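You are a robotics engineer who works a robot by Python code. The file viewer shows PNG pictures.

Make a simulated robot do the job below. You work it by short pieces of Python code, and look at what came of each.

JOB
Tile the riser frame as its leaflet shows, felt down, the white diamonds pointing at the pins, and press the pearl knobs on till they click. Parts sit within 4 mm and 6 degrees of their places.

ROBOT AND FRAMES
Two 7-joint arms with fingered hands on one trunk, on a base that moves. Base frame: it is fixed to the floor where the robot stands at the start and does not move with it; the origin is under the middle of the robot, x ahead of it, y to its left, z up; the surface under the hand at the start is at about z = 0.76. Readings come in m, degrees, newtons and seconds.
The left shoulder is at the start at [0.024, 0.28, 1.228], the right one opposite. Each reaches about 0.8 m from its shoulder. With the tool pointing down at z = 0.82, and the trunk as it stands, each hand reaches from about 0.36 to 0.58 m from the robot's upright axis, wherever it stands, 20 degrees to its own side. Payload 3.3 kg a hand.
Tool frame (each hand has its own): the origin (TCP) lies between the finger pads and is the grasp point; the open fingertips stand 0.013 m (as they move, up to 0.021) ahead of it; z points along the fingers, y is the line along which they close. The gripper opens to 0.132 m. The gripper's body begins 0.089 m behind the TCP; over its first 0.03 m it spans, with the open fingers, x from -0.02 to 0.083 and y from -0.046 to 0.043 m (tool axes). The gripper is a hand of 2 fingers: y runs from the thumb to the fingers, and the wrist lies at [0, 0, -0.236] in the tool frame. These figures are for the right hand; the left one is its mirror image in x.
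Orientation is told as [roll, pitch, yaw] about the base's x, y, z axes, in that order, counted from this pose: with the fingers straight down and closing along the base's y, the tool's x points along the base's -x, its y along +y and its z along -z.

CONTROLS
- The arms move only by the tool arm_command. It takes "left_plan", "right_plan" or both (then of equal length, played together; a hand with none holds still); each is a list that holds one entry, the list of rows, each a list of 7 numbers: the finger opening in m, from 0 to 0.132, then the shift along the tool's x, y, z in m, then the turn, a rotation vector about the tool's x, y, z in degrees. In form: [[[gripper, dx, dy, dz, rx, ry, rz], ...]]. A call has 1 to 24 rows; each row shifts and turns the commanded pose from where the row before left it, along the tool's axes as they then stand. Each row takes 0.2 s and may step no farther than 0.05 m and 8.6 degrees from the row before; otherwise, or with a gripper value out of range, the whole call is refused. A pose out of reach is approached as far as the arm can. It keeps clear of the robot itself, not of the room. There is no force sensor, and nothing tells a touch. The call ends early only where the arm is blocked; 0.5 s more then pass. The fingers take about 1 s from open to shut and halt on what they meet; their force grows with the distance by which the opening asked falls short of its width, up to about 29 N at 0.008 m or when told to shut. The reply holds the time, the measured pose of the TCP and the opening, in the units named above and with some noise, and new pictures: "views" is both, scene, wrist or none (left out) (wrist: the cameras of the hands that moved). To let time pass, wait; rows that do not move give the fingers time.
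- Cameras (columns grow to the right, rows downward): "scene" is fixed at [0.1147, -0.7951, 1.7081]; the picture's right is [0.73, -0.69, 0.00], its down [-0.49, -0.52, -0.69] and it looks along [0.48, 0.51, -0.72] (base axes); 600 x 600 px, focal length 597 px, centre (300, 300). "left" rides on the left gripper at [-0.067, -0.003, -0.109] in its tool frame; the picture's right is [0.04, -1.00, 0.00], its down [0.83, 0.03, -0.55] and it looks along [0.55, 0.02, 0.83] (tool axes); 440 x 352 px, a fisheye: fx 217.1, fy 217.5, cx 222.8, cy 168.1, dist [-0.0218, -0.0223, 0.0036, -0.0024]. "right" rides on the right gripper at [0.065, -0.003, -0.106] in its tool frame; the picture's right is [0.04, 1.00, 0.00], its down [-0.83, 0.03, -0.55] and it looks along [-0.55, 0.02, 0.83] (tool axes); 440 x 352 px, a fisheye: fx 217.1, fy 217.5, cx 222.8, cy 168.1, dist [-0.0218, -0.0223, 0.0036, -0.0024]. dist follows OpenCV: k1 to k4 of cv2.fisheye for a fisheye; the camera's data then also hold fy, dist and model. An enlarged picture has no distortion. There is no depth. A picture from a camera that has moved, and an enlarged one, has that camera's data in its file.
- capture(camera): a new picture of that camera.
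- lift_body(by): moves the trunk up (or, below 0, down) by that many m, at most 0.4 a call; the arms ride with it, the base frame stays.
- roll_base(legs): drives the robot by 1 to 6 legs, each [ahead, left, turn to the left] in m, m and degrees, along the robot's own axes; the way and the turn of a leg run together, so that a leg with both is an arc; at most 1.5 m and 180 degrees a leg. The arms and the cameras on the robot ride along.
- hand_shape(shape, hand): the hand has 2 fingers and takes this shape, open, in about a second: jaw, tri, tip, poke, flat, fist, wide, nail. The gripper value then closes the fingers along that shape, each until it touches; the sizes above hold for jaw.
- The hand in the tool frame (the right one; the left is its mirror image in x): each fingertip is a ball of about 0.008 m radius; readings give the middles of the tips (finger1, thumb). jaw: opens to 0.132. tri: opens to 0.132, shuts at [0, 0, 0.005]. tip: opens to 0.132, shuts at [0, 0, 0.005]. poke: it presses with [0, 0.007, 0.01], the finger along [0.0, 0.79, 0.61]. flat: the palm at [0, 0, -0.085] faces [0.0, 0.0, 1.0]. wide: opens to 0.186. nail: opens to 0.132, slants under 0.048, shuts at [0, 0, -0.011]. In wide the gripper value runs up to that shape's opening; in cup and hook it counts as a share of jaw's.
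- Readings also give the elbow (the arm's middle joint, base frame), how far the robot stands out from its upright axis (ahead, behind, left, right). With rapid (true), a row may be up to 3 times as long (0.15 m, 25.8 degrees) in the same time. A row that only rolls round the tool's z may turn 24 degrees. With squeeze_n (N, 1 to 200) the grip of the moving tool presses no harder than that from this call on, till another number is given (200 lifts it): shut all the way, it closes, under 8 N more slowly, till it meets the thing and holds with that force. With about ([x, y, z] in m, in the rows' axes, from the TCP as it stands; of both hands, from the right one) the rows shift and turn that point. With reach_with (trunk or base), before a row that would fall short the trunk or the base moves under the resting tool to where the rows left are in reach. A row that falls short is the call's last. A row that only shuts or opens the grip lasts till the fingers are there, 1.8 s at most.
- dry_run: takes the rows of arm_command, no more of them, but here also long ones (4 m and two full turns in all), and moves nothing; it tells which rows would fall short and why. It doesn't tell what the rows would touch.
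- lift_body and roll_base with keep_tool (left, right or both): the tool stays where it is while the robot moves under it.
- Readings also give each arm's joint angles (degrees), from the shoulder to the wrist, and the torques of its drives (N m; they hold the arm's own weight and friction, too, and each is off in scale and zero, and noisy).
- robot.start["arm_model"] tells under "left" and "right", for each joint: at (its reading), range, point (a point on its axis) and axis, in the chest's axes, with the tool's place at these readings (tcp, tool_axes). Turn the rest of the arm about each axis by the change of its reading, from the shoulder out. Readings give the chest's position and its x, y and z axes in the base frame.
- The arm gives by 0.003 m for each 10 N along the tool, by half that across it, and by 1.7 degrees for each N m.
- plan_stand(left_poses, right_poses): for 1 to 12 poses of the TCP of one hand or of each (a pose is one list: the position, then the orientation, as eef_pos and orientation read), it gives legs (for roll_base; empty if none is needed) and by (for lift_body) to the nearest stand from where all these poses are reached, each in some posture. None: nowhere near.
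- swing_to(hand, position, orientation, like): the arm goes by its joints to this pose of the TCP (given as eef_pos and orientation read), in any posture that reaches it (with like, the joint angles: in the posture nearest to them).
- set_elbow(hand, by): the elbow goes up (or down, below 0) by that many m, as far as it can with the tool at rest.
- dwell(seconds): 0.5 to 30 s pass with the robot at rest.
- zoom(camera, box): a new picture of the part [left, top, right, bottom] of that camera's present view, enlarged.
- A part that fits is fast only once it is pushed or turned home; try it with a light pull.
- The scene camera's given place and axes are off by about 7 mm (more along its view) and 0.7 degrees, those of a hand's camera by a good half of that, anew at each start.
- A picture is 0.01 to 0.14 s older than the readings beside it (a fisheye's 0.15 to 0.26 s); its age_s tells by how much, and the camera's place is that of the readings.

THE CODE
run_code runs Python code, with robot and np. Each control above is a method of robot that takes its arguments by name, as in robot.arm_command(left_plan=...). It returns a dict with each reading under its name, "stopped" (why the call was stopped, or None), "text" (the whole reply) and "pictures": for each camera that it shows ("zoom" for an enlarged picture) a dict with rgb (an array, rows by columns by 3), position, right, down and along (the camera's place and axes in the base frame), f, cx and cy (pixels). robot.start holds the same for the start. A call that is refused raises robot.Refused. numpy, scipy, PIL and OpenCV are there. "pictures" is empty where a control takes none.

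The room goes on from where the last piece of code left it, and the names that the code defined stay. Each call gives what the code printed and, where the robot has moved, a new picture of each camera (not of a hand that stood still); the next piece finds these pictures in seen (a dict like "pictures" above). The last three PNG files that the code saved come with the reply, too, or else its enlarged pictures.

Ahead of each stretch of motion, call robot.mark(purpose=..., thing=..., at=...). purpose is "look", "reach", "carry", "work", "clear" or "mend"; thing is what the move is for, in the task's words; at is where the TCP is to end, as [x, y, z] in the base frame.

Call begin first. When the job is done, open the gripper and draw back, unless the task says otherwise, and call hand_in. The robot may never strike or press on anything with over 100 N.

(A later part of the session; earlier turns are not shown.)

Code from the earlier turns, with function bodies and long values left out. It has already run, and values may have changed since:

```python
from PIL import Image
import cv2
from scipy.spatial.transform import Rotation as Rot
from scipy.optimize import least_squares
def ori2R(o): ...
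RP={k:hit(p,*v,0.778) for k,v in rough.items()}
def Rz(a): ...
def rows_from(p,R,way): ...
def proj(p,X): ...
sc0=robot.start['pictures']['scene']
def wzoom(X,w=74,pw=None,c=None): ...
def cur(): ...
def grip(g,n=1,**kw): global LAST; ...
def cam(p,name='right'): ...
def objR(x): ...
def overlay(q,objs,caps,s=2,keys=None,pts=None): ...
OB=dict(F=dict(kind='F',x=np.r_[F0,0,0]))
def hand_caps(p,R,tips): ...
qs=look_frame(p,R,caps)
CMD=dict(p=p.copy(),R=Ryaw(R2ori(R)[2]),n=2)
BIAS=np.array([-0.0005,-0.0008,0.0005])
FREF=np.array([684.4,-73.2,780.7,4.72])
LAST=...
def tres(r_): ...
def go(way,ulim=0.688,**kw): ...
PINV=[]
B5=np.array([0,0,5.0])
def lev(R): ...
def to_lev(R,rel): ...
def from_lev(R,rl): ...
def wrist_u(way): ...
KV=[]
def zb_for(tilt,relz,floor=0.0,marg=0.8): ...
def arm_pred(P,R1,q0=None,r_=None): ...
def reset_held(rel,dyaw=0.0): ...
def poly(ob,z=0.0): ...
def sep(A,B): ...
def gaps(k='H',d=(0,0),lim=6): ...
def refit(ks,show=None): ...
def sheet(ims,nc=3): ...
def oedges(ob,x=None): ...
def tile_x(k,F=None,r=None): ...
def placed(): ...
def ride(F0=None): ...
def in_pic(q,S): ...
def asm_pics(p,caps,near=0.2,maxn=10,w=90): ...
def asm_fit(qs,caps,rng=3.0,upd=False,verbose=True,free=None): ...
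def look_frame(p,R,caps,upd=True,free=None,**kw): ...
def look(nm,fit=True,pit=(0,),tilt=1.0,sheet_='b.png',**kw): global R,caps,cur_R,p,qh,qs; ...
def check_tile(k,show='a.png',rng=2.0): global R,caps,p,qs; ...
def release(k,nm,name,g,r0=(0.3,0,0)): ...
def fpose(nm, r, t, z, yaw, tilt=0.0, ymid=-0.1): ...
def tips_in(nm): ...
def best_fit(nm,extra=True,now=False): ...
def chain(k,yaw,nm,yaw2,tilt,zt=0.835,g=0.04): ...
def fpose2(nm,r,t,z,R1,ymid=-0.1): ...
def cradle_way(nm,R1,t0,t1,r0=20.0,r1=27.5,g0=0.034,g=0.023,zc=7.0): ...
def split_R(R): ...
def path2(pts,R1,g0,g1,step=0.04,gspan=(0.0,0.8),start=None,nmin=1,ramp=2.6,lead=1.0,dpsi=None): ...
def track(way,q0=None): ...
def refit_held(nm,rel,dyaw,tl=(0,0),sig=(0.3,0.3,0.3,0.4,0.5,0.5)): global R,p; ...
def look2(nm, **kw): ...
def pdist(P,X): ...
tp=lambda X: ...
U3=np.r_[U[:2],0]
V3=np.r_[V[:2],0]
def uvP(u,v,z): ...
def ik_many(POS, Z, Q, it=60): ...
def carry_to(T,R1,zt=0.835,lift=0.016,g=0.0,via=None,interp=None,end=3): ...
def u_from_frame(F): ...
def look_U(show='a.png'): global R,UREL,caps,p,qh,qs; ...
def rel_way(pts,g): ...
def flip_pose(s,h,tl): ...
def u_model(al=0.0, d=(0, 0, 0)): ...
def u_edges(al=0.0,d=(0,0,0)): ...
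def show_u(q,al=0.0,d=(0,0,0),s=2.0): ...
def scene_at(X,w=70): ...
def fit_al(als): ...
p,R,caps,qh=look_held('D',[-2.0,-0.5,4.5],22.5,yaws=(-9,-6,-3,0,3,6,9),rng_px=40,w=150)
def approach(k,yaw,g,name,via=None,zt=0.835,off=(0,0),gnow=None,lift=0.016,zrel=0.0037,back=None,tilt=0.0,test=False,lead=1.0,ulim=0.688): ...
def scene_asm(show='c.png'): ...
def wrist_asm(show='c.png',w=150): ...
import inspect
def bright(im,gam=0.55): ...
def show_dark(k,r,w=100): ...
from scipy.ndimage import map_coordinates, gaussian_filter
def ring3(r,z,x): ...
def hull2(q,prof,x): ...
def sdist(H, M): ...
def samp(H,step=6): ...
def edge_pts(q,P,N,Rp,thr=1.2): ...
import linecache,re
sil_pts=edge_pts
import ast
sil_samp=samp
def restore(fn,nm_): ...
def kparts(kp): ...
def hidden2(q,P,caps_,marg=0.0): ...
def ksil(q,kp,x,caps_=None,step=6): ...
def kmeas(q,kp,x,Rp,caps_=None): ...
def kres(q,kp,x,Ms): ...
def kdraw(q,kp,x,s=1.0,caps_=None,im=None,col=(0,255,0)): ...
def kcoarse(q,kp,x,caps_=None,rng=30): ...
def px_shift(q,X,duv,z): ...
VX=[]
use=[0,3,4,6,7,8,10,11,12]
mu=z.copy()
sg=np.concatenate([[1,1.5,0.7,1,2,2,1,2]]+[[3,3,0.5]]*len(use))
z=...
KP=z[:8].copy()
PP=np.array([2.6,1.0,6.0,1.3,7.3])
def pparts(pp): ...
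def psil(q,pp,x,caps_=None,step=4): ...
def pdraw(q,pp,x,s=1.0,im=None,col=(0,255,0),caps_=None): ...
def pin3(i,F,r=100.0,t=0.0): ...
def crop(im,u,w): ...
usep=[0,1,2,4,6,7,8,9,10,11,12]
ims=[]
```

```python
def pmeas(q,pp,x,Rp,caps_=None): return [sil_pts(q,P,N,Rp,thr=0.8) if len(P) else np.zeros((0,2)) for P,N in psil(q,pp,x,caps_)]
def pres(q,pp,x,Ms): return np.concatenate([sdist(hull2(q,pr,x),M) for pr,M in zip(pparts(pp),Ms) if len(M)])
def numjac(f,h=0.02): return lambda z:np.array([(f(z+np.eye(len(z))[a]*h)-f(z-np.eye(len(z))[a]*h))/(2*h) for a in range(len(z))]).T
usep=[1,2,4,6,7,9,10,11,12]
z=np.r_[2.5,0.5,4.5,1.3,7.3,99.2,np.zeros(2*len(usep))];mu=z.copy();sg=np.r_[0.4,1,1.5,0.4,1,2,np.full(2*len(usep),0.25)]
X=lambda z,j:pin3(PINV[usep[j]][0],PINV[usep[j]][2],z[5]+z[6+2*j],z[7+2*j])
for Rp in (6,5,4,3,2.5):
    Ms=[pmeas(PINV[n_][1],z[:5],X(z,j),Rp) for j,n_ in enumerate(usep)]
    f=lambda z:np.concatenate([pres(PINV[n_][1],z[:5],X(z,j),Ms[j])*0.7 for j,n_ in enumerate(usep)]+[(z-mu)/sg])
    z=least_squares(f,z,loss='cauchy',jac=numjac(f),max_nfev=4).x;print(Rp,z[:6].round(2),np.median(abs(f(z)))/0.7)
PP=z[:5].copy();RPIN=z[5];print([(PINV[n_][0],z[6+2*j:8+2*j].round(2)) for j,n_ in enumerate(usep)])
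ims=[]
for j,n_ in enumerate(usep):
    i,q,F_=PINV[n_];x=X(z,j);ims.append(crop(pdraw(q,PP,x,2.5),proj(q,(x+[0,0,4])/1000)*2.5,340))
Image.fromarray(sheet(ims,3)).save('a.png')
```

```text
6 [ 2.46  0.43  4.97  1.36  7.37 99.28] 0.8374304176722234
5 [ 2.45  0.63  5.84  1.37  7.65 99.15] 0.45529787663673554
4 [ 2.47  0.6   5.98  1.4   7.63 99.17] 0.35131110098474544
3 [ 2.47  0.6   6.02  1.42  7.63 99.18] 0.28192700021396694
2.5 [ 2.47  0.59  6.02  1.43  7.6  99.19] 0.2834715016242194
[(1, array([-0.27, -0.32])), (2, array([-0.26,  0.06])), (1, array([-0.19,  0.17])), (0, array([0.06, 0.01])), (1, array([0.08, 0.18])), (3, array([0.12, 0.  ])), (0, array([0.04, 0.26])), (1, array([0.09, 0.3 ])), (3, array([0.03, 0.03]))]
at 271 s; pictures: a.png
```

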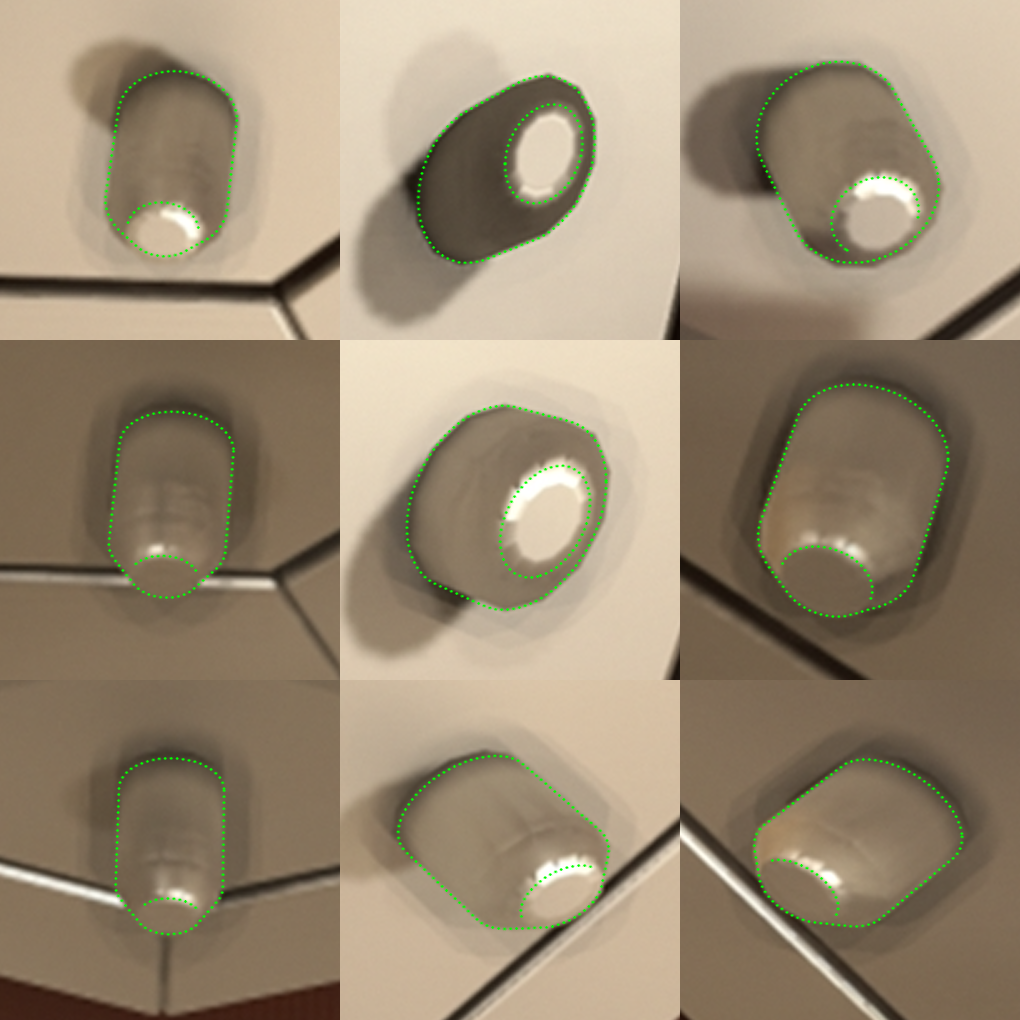

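```python
for k in ('K1','K2','K3','K4'):
    v=np.array([VX[i][:2] for i in use if KV[i][0]==k]);print(k,v.mean(0).round(1),RP[k].round(4))
print('BIAS',BIAS,'B5',B5)
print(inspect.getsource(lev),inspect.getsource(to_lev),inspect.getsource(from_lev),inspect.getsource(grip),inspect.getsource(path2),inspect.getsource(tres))
q0=[62,95,-85,110,-55,-20,60]
for i,opts in ((1,[(y,t) for t in (-5,-10,-15) for y in (20,45,70,95)]),(0,[(y,t) for t in (-27,-30,-33) for y in (-20,0,10)]),(2,[(y,t) for t in (0,-6) for y in (0,40,70)]),(3,[(y,t) for t in (-18,-21) for y in (-20,0,20)])):
    X=pin3(i,np.r_[FREF[:4],0,0],RPIN)/1000;print('pin',i,X.round(4),round(X@U3,3),round(X@V3,3))
    for y,t in opts:
        Rq=ori2R([0,t,y]);P=X+[0,0,0.025];a=arm_pred(P+[0,0,0.025],Rq,q0);b=arm_pred(P-[0,0,0.006],Rq,q0)
        print('   ',y,t,'u',round((P-0.236*Rq[:,2])@U3,3),'q5',a[0][4],b[0][4],'q7',b[0][6],'gaps',np.minimum(a[1],b[1]),a[2])
```

```text
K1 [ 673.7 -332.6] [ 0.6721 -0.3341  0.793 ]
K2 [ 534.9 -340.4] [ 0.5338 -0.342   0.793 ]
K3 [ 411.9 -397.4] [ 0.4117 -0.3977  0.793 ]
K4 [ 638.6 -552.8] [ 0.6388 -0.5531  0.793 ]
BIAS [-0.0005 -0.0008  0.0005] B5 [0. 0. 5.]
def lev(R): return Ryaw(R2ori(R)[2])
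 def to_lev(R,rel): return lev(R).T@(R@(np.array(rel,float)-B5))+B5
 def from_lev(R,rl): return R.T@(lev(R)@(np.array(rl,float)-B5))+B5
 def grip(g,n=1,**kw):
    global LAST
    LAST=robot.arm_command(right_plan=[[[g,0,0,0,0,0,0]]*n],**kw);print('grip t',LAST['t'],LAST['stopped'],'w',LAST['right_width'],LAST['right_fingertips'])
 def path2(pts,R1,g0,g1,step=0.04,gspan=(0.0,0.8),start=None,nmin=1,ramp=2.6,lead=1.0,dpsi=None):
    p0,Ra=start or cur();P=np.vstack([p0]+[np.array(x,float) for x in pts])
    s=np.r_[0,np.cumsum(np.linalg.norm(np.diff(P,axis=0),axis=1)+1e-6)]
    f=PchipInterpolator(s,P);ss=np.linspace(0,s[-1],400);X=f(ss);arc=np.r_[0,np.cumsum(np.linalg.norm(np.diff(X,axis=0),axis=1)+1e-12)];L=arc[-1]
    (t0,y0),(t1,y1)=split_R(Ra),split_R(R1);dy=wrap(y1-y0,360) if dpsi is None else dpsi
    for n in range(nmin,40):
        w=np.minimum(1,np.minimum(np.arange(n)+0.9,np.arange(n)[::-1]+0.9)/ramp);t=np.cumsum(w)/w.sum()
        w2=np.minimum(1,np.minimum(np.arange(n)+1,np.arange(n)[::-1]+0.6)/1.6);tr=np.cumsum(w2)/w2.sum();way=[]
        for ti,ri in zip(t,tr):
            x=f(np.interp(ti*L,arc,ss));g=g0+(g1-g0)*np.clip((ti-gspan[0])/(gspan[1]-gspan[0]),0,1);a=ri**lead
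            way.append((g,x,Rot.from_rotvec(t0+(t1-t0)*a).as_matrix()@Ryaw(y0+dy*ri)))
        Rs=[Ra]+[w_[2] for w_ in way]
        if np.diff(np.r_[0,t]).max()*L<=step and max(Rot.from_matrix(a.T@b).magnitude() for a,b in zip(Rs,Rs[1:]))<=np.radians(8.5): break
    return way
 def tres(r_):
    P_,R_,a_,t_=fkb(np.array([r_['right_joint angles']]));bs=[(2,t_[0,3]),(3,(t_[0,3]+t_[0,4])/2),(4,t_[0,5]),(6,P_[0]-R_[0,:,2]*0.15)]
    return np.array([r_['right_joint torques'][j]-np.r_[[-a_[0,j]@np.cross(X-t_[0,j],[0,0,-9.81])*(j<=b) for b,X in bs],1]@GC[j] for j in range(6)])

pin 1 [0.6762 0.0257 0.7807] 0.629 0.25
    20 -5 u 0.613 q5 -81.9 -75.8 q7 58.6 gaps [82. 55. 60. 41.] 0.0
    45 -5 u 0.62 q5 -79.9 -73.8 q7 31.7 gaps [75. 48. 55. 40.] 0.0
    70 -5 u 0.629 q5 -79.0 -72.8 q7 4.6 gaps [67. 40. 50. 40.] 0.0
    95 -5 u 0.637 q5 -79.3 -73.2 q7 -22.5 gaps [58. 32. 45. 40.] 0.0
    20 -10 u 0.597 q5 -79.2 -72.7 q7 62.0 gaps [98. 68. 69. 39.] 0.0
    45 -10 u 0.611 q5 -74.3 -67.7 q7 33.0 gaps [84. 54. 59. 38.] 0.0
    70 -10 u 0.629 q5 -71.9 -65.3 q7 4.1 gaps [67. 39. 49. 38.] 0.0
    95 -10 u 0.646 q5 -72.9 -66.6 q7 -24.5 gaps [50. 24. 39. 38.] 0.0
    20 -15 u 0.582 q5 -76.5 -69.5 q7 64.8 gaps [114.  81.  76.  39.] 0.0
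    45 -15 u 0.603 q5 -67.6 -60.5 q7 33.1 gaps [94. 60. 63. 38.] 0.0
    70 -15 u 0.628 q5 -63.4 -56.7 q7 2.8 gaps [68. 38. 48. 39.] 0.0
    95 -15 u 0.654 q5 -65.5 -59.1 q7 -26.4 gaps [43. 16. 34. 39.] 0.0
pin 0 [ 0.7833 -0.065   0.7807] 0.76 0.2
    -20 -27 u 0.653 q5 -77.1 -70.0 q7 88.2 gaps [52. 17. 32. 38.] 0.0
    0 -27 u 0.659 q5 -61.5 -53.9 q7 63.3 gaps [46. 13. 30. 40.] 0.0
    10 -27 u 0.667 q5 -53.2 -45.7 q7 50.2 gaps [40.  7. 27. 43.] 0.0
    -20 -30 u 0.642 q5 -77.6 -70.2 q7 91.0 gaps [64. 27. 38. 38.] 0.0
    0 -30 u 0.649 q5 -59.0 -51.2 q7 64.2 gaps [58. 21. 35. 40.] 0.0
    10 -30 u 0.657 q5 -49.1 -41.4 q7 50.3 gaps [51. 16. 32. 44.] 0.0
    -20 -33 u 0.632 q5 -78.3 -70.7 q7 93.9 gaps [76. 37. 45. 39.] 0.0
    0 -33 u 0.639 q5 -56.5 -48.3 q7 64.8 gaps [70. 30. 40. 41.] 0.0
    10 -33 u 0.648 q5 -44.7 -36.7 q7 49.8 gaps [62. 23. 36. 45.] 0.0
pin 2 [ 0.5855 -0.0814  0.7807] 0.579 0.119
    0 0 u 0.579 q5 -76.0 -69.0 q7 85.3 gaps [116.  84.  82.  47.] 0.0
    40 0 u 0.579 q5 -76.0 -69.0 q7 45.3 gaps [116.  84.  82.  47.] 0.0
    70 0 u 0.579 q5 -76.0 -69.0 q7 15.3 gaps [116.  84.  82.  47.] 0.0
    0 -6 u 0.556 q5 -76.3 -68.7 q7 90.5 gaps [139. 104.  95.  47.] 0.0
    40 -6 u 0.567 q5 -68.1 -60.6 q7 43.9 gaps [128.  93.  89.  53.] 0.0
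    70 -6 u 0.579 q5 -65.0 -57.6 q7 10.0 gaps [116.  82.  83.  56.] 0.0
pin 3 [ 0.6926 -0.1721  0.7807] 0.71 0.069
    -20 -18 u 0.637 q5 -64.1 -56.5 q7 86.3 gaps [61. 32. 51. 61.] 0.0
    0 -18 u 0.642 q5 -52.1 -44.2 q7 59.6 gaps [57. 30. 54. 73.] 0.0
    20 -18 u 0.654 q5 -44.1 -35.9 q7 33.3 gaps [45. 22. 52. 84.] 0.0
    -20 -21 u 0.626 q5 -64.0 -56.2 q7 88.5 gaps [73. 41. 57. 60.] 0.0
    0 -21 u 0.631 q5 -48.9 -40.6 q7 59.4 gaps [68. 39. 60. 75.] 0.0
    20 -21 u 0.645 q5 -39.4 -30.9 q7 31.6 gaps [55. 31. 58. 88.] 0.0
at 271 s; pictures: none, as the robot has not moved
```

```python
KH={}
KZ=765.3;GH=19.7
def kaxis(x): return Rot.from_rotvec([x[3],x[4],0],degrees=True).apply([0,0,1.0])
def kfit(q,x0,sg,caps_,Rs=(8,6,4,3),coarse=0,piv=GH):
    # fitted: the grip point (piv over the bottom) and the two tilts
    tox=lambda z:np.r_[z[:3]-kaxis(z)*piv,z[3:]]
    z=np.r_[x0[:3]+kaxis(x0)*piv,x0[3:]];mu=z.copy();sg=np.array(sg,float)
    if coarse:
        d=kcoarse(q,KP,x0,caps_,rng=coarse);z[:3]=px_shift(q,z[:3],d,z[2]);mu[:2]=z[:2]
    for Rp in Rs:
        Ms=kmeas(q,KP,tox(z),Rp,caps_)
        f=lambda z:np.r_[kres(q,KP,tox(z),Ms)*0.6,(z-mu)/sg]
        s=least_squares(f,z,loss='cauchy',jac=numjac(f),max_nfev=5);z=s.x
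    r=kres(q,KP,tox(z),Ms);sd=np.sqrt(np.diag(np.linalg.inv(s.jac.T@s.jac)))
    return tox(z),sd,len(r),float(np.median(abs(r)))
def kkeep(x):
    KH['x']=x.copy();g=x[:3]+kaxis(x)*GH;KH['g']=R.T@(g-p*1000);KH['a']=R.T@kaxis(x);KH['rel']=to_lev(R,KH['g'])
def kpred():
    a=R@KH['a'];g=p*1000+R@KH['g'];return np.r_[g-a*GH,np.degrees(-np.arcsin(a[1])),np.degrees(np.arcsin(a[0]))]
def ksay(x,sd,n,med):
    a=lev(R).T@kaxis(x);print('knob',x.round(2),'sd',sd.round(2),n,round(med,2),'grip point in hand',KH['rel'].round(2),'lean to tool x,y',np.degrees(a[:2]).round(2))
def klook_pick(k,closed=False):
    global p,R,caps,qh
    p,R=cur();caps=hand_caps(p,R,LAST['right_fingertips'])
    x0=kpred() if closed else np.r_[RP[k][:2]*1000,KZ,0,0]
    qh=cam(wzoom((x0[:3]+[0,0,14])/1000,72))
    x,sd,n,med=kfit(qh,x0,[2,2,0.7,2,2] if closed else [4,4,0.7,0.05,0.05],caps,coarse=(12 if closed else 44));kkeep(x);ksay(x,sd,n,med)
    Image.fromarray(kdraw(qh,KP,x,2.0,caps)).save('a.png' if not closed else 'b.png')
for k in ('K1','K2','K3','K4'):
    v=np.array([VX[i][:2] for i in use if KV[i][0]==k]).mean(0)/1000;RP[k]=np.r_[(v+RP[k][:2])/2,0.7923]
# room between the fingers and the tiles
PPs={k:poly(OB[k]) for k in placed()}
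for i,yw in ((1,95),(1,70),(0,0),(2,5),(2,30),(3,-20),(3,-35)):
    X=pin3(i,OB['F']['x'],RPIN);d=[]
    for s_ in (1,-1):
        c=X[:2]+(Rz(yw)@[0,17*s_,0])[:2];d.append(min(-cv2.pointPolygonTest(np.array(P_,np.float32)[:,:2],(float(c[0]),float(c[1])),True) for P_ in PPs.values()))
    print(i,yw,np.round(d,1))
way=approach('K2',35,0.032,'pearl knob 1',gnow=0.034,zrel=-0.0028,off=(0,0.5),tilt=-8,test=True,zt=0.838);q=track(way)
print(np.array([w[1] for w in way]).round(3))
```

```text
1 95 [14.2 13.3]
1 70 [21.5  7.2]
0 0 [14.9 12.7]
2 5 [13.8 12.7]
2 30 [21.1  6.7]
3 -20 [ 3.4 31.8]
3 -35 [ 4.1 28.2]
16 0.628 every row is in reach
least shelf gaps [71. 42. 52. 43.] at rows [2 0 0 0] end [  75.3  145.1 -122.2  114.3  -38.8   -1.3  -14.1] [109.  83. 135. 210.]
[[ 0.713 -0.098  0.813]
 [ 0.713 -0.098  0.822]
 [ 0.704 -0.109  0.826]
 [ 0.686 -0.135  0.831]
 [ 0.66  -0.169  0.835]
 [ 0.635 -0.204  0.838]
 [ 0.609 -0.239  0.838]
 [ 0.583 -0.274  0.834]
 [ 0.558 -0.309  0.828]
 [ 0.54  -0.332  0.817]
 [ 0.533 -0.342  0.808]
 [ 0.533 -0.342  0.799]
 [ 0.533 -0.342  0.792]
 [ 0.533 -0.342  0.79 ]
 [ 0.533 -0.342  0.79 ]
 [ 0.533 -0.342  0.79 ]]
at 271 s; pictures: scene
```

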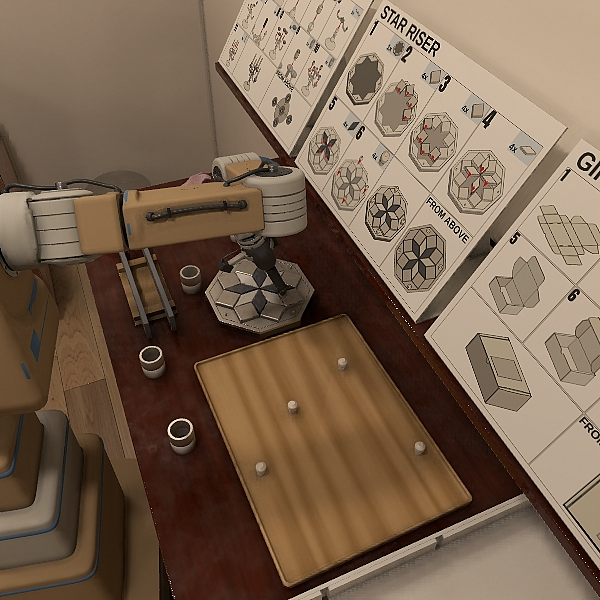

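```python
ok=approach('K2',35,0.032,'pearl knob 1',gnow=0.034,zrel=-0.0028,off=(0,0.5),tilt=-8,zt=0.838)
print(ok)
if ok: klook_pick('K2')
z=robot.zoom(camera='scene',box=[200,232,320,352])['pictures']['zoom']['rgb'];Image.fromarray(cv2.resize(z,(1100,1100),interpolation=cv2.INTER_CUBIC)).save('c.png')
```

```text
t 274.6 stop None meas-cmd mm [-1.8 -0.3 -0.8] deg [ 0.01 -0.02 -0.23] w 0.0318 tips [[-0.0003, 0.0236, 0.0065], [-0.0003, -0.0247, 0.0034]] q [60.2, 138.1, -127.3, 116.2, -19.8, 1.0, -8.1]
   torque left over [ 0.2 -0.3  0.3 -0.1 -0.1 -0.1] shelf gap mm [111.  88. 129. 183.]
True
knob [ 533.85 -342.28  764.7     0.     -0.01] sd [0.23 0.16 0.33 0.05 0.06] 79 0.5 grip point in hand [-1.45 -1.23  4.79] lean to tool x,y [0.01 0.01]
at 275 s; pictures: scene, right, a.png, c.png
```

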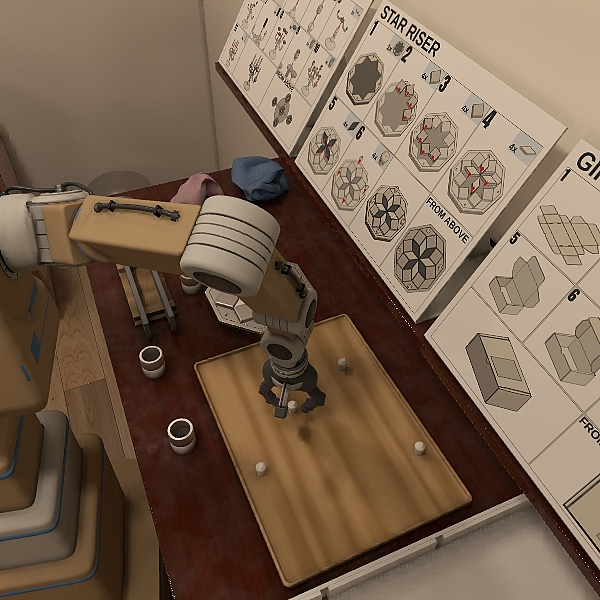

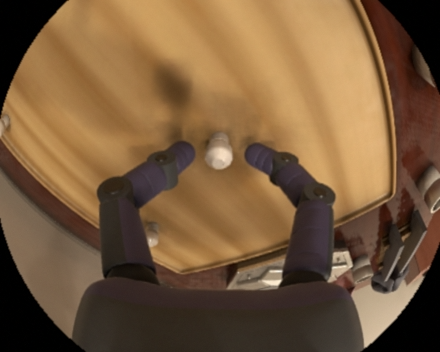

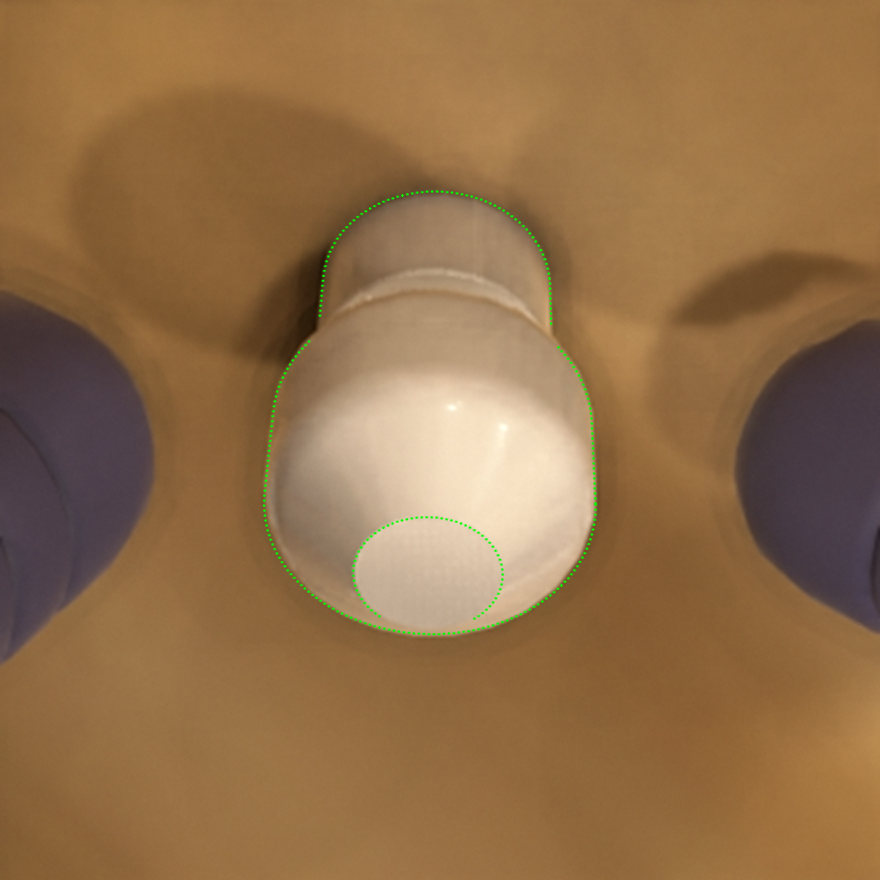

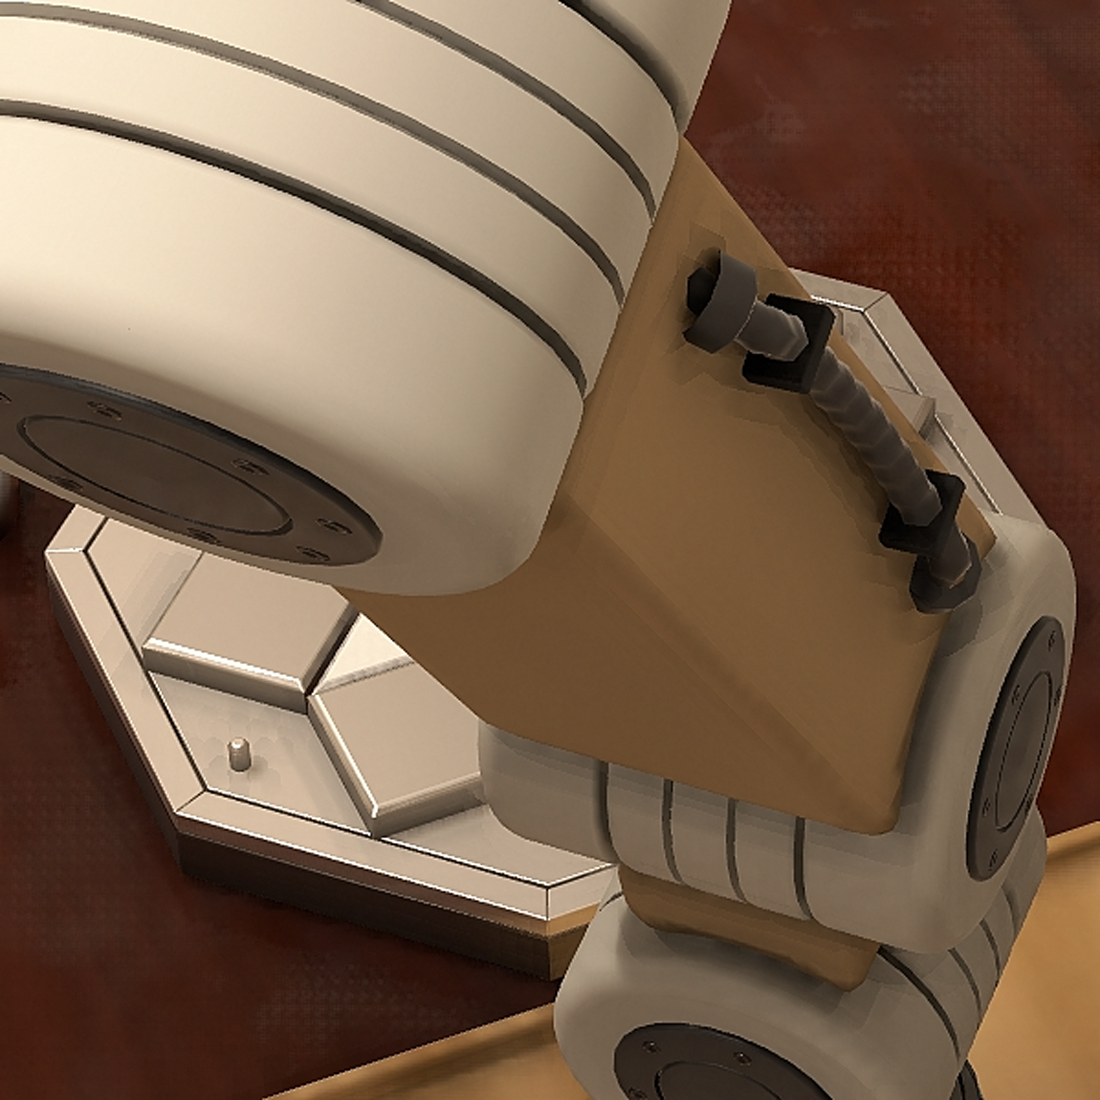

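```python
def kcentre(k,g=0.032,want=(0,-0.5,5.0),gain=0.85):
    d=(KH['rel']-np.array(want))*gain
    if go([(g,p+lev(R)@d/1000,R)]*2):
        RP[k][:2]=KH['x'][:2]/1000;klook_pick(k)
kcentre('K2')
```

```text
t 275.2 stop None meas-cmd mm [ 0.3  0.7 -0.6] deg [ 0.04  0.02 -0.12] w 0.0318 tips [[-0.0003, 0.0236, 0.0065], [-0.0003, -0.0247, 0.0034]] q [60.1, 137.9, -127.0, 116.0, -20.0, 1.1, -7.9]
   torque left over [-0.2  0.1  0.1  0.2 -0.1 -0.1] shelf gap mm [109.  87. 128. 182.]
knob [ 535.37 -341.42  765.22    0.01   -0.01] sd [0.19 0.14 0.29 0.05 0.05] 78 0.57 grip point in hand [-0.32 -0.69  4.35] lean to tool x,y [ 0.01 -0.  ]
at 275 s; pictures: scene, a.png
```

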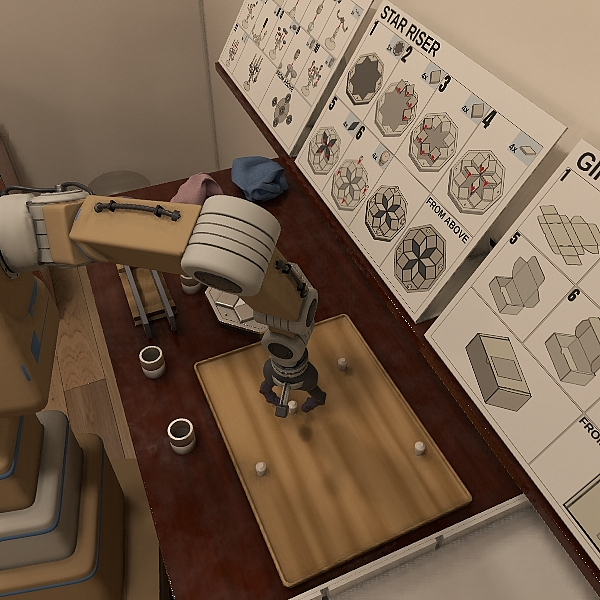

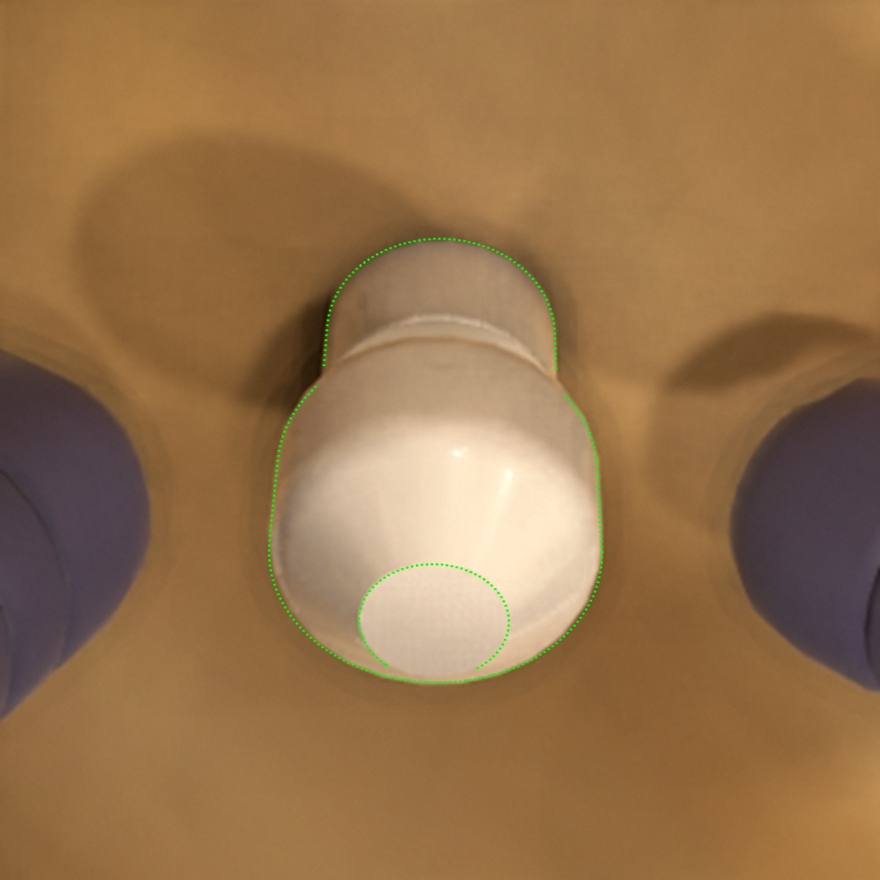

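```python
grip(0.0,squeeze_n=6);klook_pick('K2',closed=True)
def kcarry(i,yaw,tilt,name,zb=11.5,zt=0.84,test=False,via=None,sq=25):
    R1=ori2R([0,tilt,yaw]);X=pin3(i,np.r_[FREF[:4],0,0],RPIN)
    T=(X+[0,0,zb+GH]-R1@KH['g'])/1000
    way=carry_to(T,R1,zt=zt,lift=0.02,via=via,interp=path2)
    if test:
        print(len(way),wrist_u(way).max().round(3),robot.dry_run(right_plan=[rows_from(CMD['p'],CMD['R'],way[:24])])['text'].split('\n')[0]);track(way);print(np.array([w[1] for w in way]).round(3).tolist());return way
    if len(way)>24: print('too long');return False
    robot.mark(purpose='carry',thing=name,at=[float(T[0]),float(T[1]),float(T[2]-(zb-0.6)/1000)])
    return go(way,far=True,squeeze_n=sq)
way=kcarry(1,90,-8,'pearl knob 1 to its pin',test=True)
```

```text
grip t 276.4 None w 0.0131 [[0.0, 0.0145, 0.0045], [0.0001, -0.0145, 0.005]]
knob [ 534.38 -342.15  765.47    0.06   -0.43] sd [0.24 0.17 0.34 0.23 0.34] 69 0.24 grip point in hand [ 0.8  -0.65  4.09] lean to tool x,y [0.39 0.2 ]
18 0.639 every row is in reach
least shelf gaps [57. 29. 42. 38.] at rows [11 15 14 11] end [ 53.5  76.6 -57.1  93.8 -78.5  -6.  -19.2] [61. 29. 42. 38.]
[[0.534, -0.342, 0.798], [0.534, -0.342, 0.81], [0.537, -0.333, 0.821], [0.548, -0.306, 0.834], [0.564, -0.265, 0.837], [0.579, -0.224, 0.839], [0.595, -0.183, 0.84], [0.611, -0.141, 0.84], [0.627, -0.1, 0.84], [0.643, -0.059, 0.839], [0.659, -0.018, 0.839], [0.67, 0.012, 0.836], [0.676, 0.026, 0.831], [0.676, 0.026, 0.823], [0.676, 0.026, 0.818], [0.676, 0.026, 0.816], [0.676, 0.026, 0.816], [0.676, 0.026, 0.816]]
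at 276 s; pictures: scene, right, b.png
```

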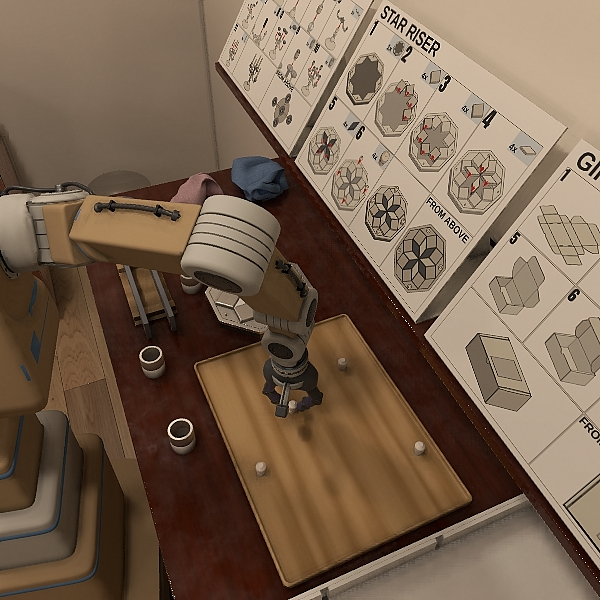

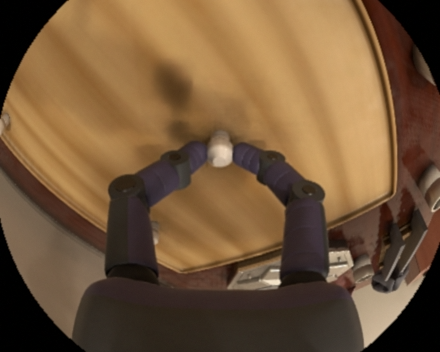

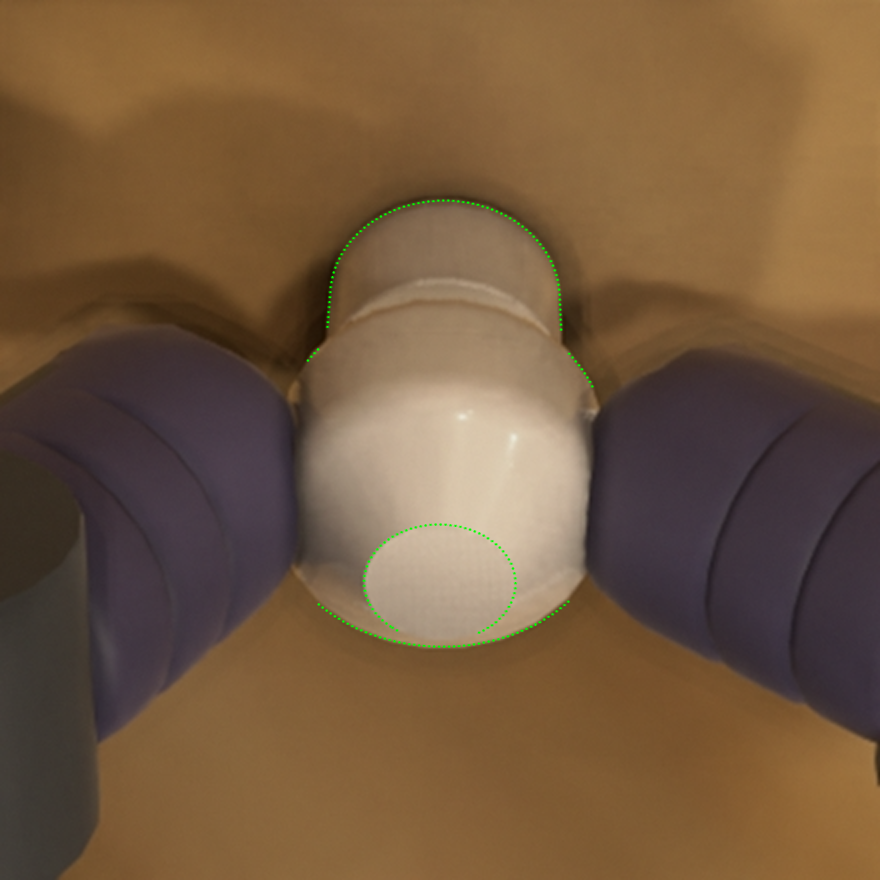

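```python
def klook(i,sg=(0.8,0.5,0.8,2.5,1.5),coarse=10,frame=True,save='a.png'):
    global p,R,caps,qh,qs
    p,R=cur();caps=hand_caps(p,R,LAST['right_fingertips']);x0=kpred()
    kc=[((x0[:3]+kaxis(x0)*4)/1000,(x0[:3]+kaxis(x0)*20)/1000,0.0105)]
    if frame: qs=look_frame(p,R,caps+kc+KCAPS())
    qh=cam(wzoom((x0[:3]+[0,0,8])/1000,80))
    L=lev(R);s3=np.sqrt((L**2)@np.array(sg[:3])**2);st=np.sqrt((L[:2,:2]**2)@np.array([sg[4],sg[3]])**2)
    x,sd,n,med=kfit(qh,x0,np.r_[s3,st],caps,coarse=coarse);kkeep(x);ksay(x,sd,n,med)
    X=pin3(i,OB['F']['x'],RPIN);e=L.T@(x[:3]-X);KH['e']=x[:3]-X
    print('bottom minus pin (tool x,y) %.2f %.2f   over frame top %.2f'%(e[0],e[1],x[2]-X[2]-PP[1]))
    im=kdraw(qh,KP,x,2.2,caps);Hs=[hull2(qh,pr,x) for pr in kparts(KP)[:2]]
    for P,N in psil(qh,PP,X,caps,step=3):
        for u in P[(sdist(Hs[0],P)>0)&(sdist(Hs[1],P)>0)]*2.2-0.5: cv2.circle(im,(int(u[0]*16),int(u[1]*16)),12,(255,0,0),-1,cv2.LINE_AA,4)
    Image.fromarray(im).save(save)
DONE=[]
def KCAPS(): return [((pin3(i,OB['F']['x'],RPIN)+[0,0,4])/1000,(pin3(i,OB['F']['x'],RPIN)+[0,0,20])/1000,0.0105) for i in DONE]
ok=kcarry(1,90,-8,'pearl knob 1 to its pin',zb=12.0,sq=6)
print(ok)
if ok:
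    klook(1);Image.fromarray(sheet([overlay(q,OB,caps,1.0) for q in qs[:6]])).save('b.png')
```

```text
t 280.1 stop None meas-cmd mm [ 0.6 -0.2  0.4] deg [ 0.25 -0.02  0.04] w 0.0129 tips [[0.0, 0.0145, 0.0045], [0.0001, -0.0145, 0.005]] q [53.0, 77.8, -56.5, 96.2, -78.2, -5.8, -17.8]
   torque left over [-0.2  0.6  0.5  0.  -0.  -0.1] shelf gap mm [63. 34. 45. 38.]
True
frame [686.33 -74.02 780.81   4.78   0.04   0.19] sd [0.1  0.09 0.1  0.08 0.08 0.07] 663 0.32 10
   S1[ 0.72 -0.37 -0.11] S6[0.74 0.34 0.3 ] S4[ 0.89  0.15 -0.11] S7[0.74 0.22 0.11] S5[ 0.36 -0.18 -0.18] W4[-0.04 -0.04  0.11] W3[0.99 0.59 1.38] W1[-0.3  -0.21 -0.67] D1[ 0.26  0.09 -0.01] D2[ 0.1  -1.01  0.35]
knob [676.92  25.78 793.19   0.63   0.6 ] sd [0.05 0.32 0.39 0.38 0.24] 53 0.29 grip point in hand [ 0.68 -0.96  4.01] lean to tool x,y [ 0.63 -0.6 ]
bottom minus pin (tool x,y) -0.96 1.14   over frame top 11.73
at 280 s; pictures: scene, right, a.png, b.png
```

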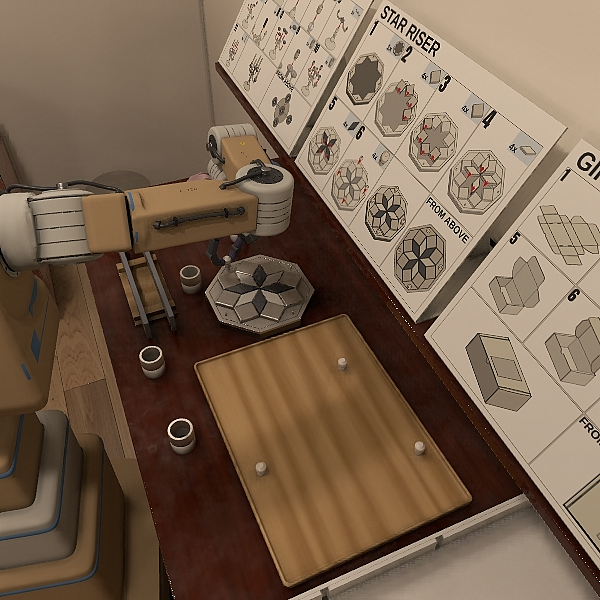

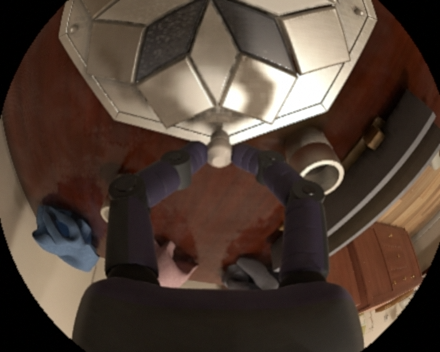

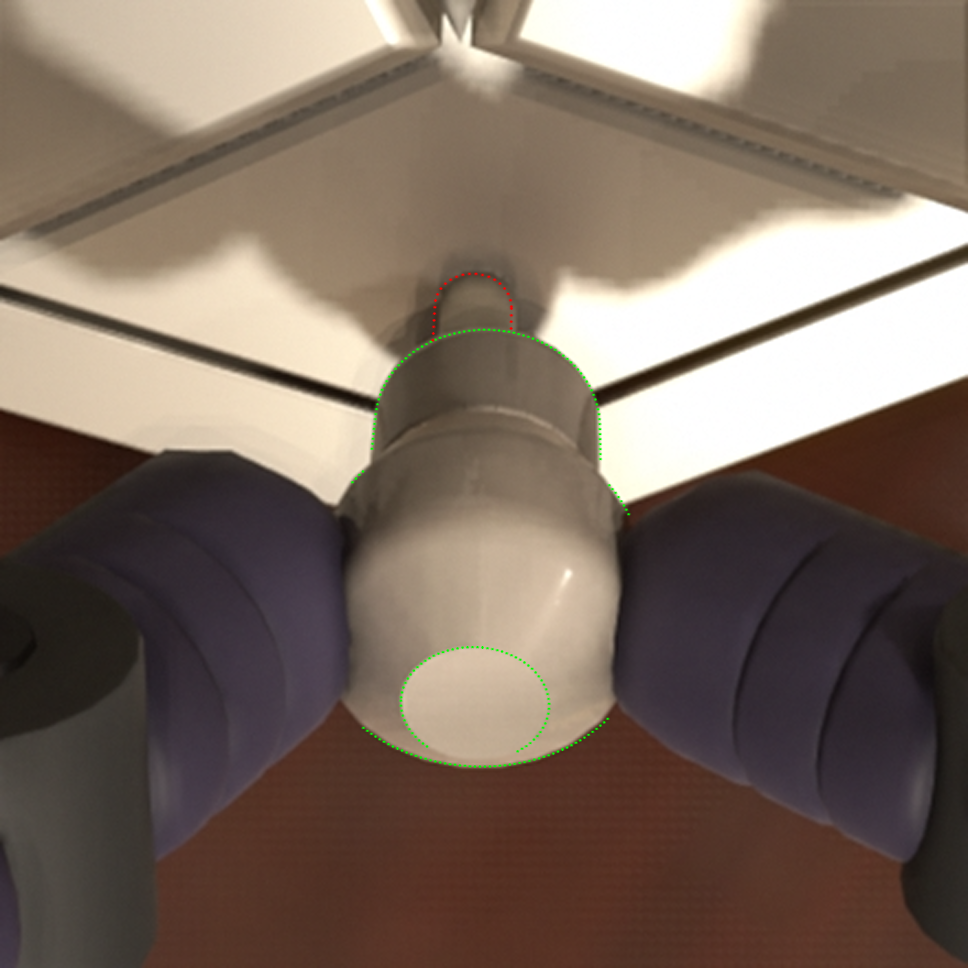

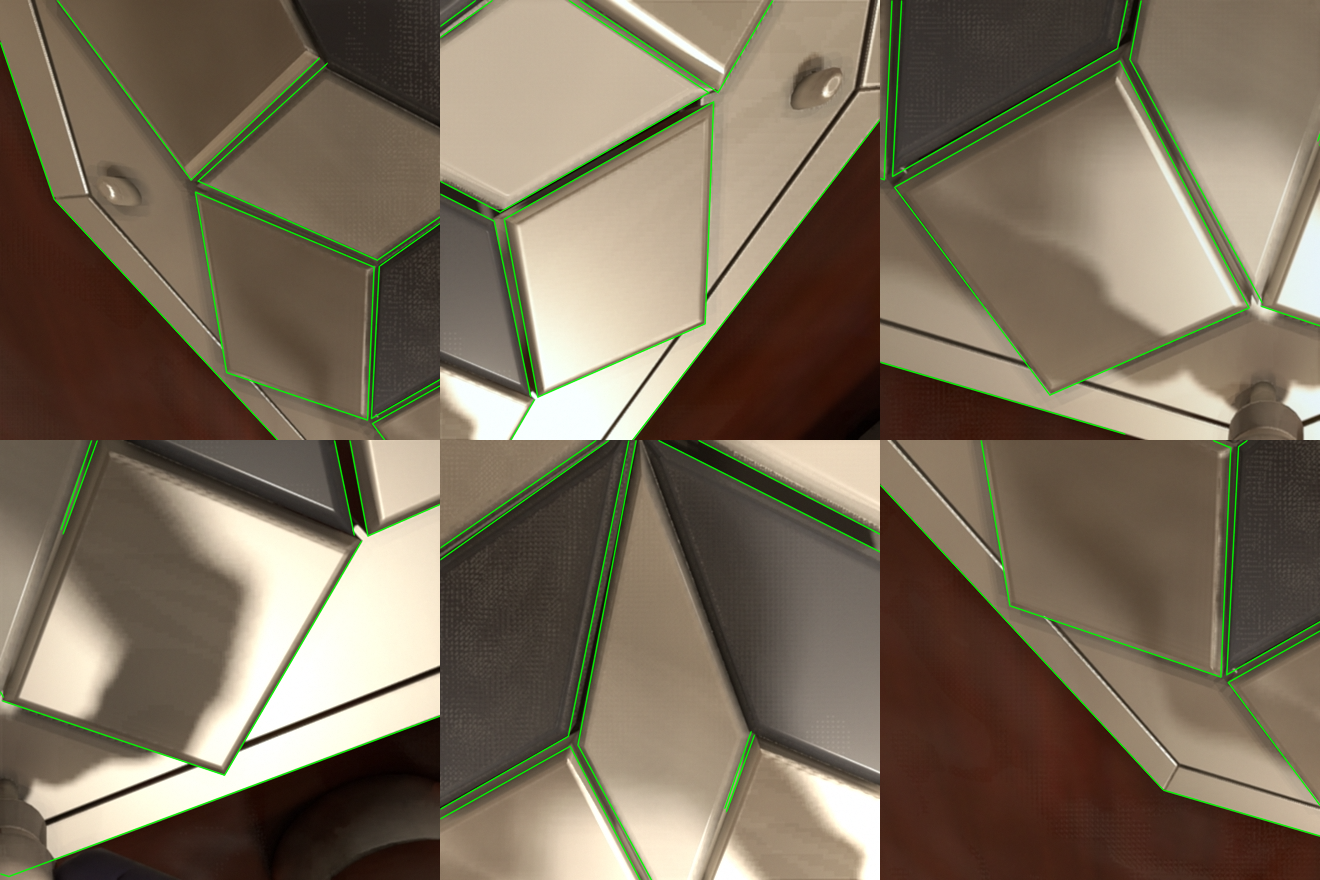

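```python
def kscene(i,w=24,save='c.png',s=1.6):
    X=pin3(i,np.r_[FREF[:4],0,0],RPIN);uv=proj(cam(sc0,'scene'),(X+[0,0,14])/1000)
    q=cam(robot.zoom(camera='scene',box=[float(uv[0]-50),float(uv[1]-50),float(uv[0]+50),float(uv[1]+50)])['pictures']['zoom'],'scene')
    return q,X
q,X=kscene(1)
u=proj(q,(X+[0,0,14])/1000)
xk=np.r_[X+KH['e'],KH['x'][3:]]
im=kdraw(q,KP,xk,5.0);im=pdraw(q,PP,X,5.0,im=im,col=(255,0,0))
raw=cv2.resize(q['rgb'],None,fx=5,fy=5,interpolation=cv2.INTER_CUBIC)
Image.fromarray(np.hstack([bright(crop(raw,u*5,700),0.7),bright(crop(im,u*5,700),0.7)])).save('c.png')
Image.fromarray(cv2.resize(q['rgb'],None,fx=1.7,fy=1.7,interpolation=cv2.INTER_CUBIC)).save('b.png')
```

```text
at 280 s; pictures: c.png, b.png
```

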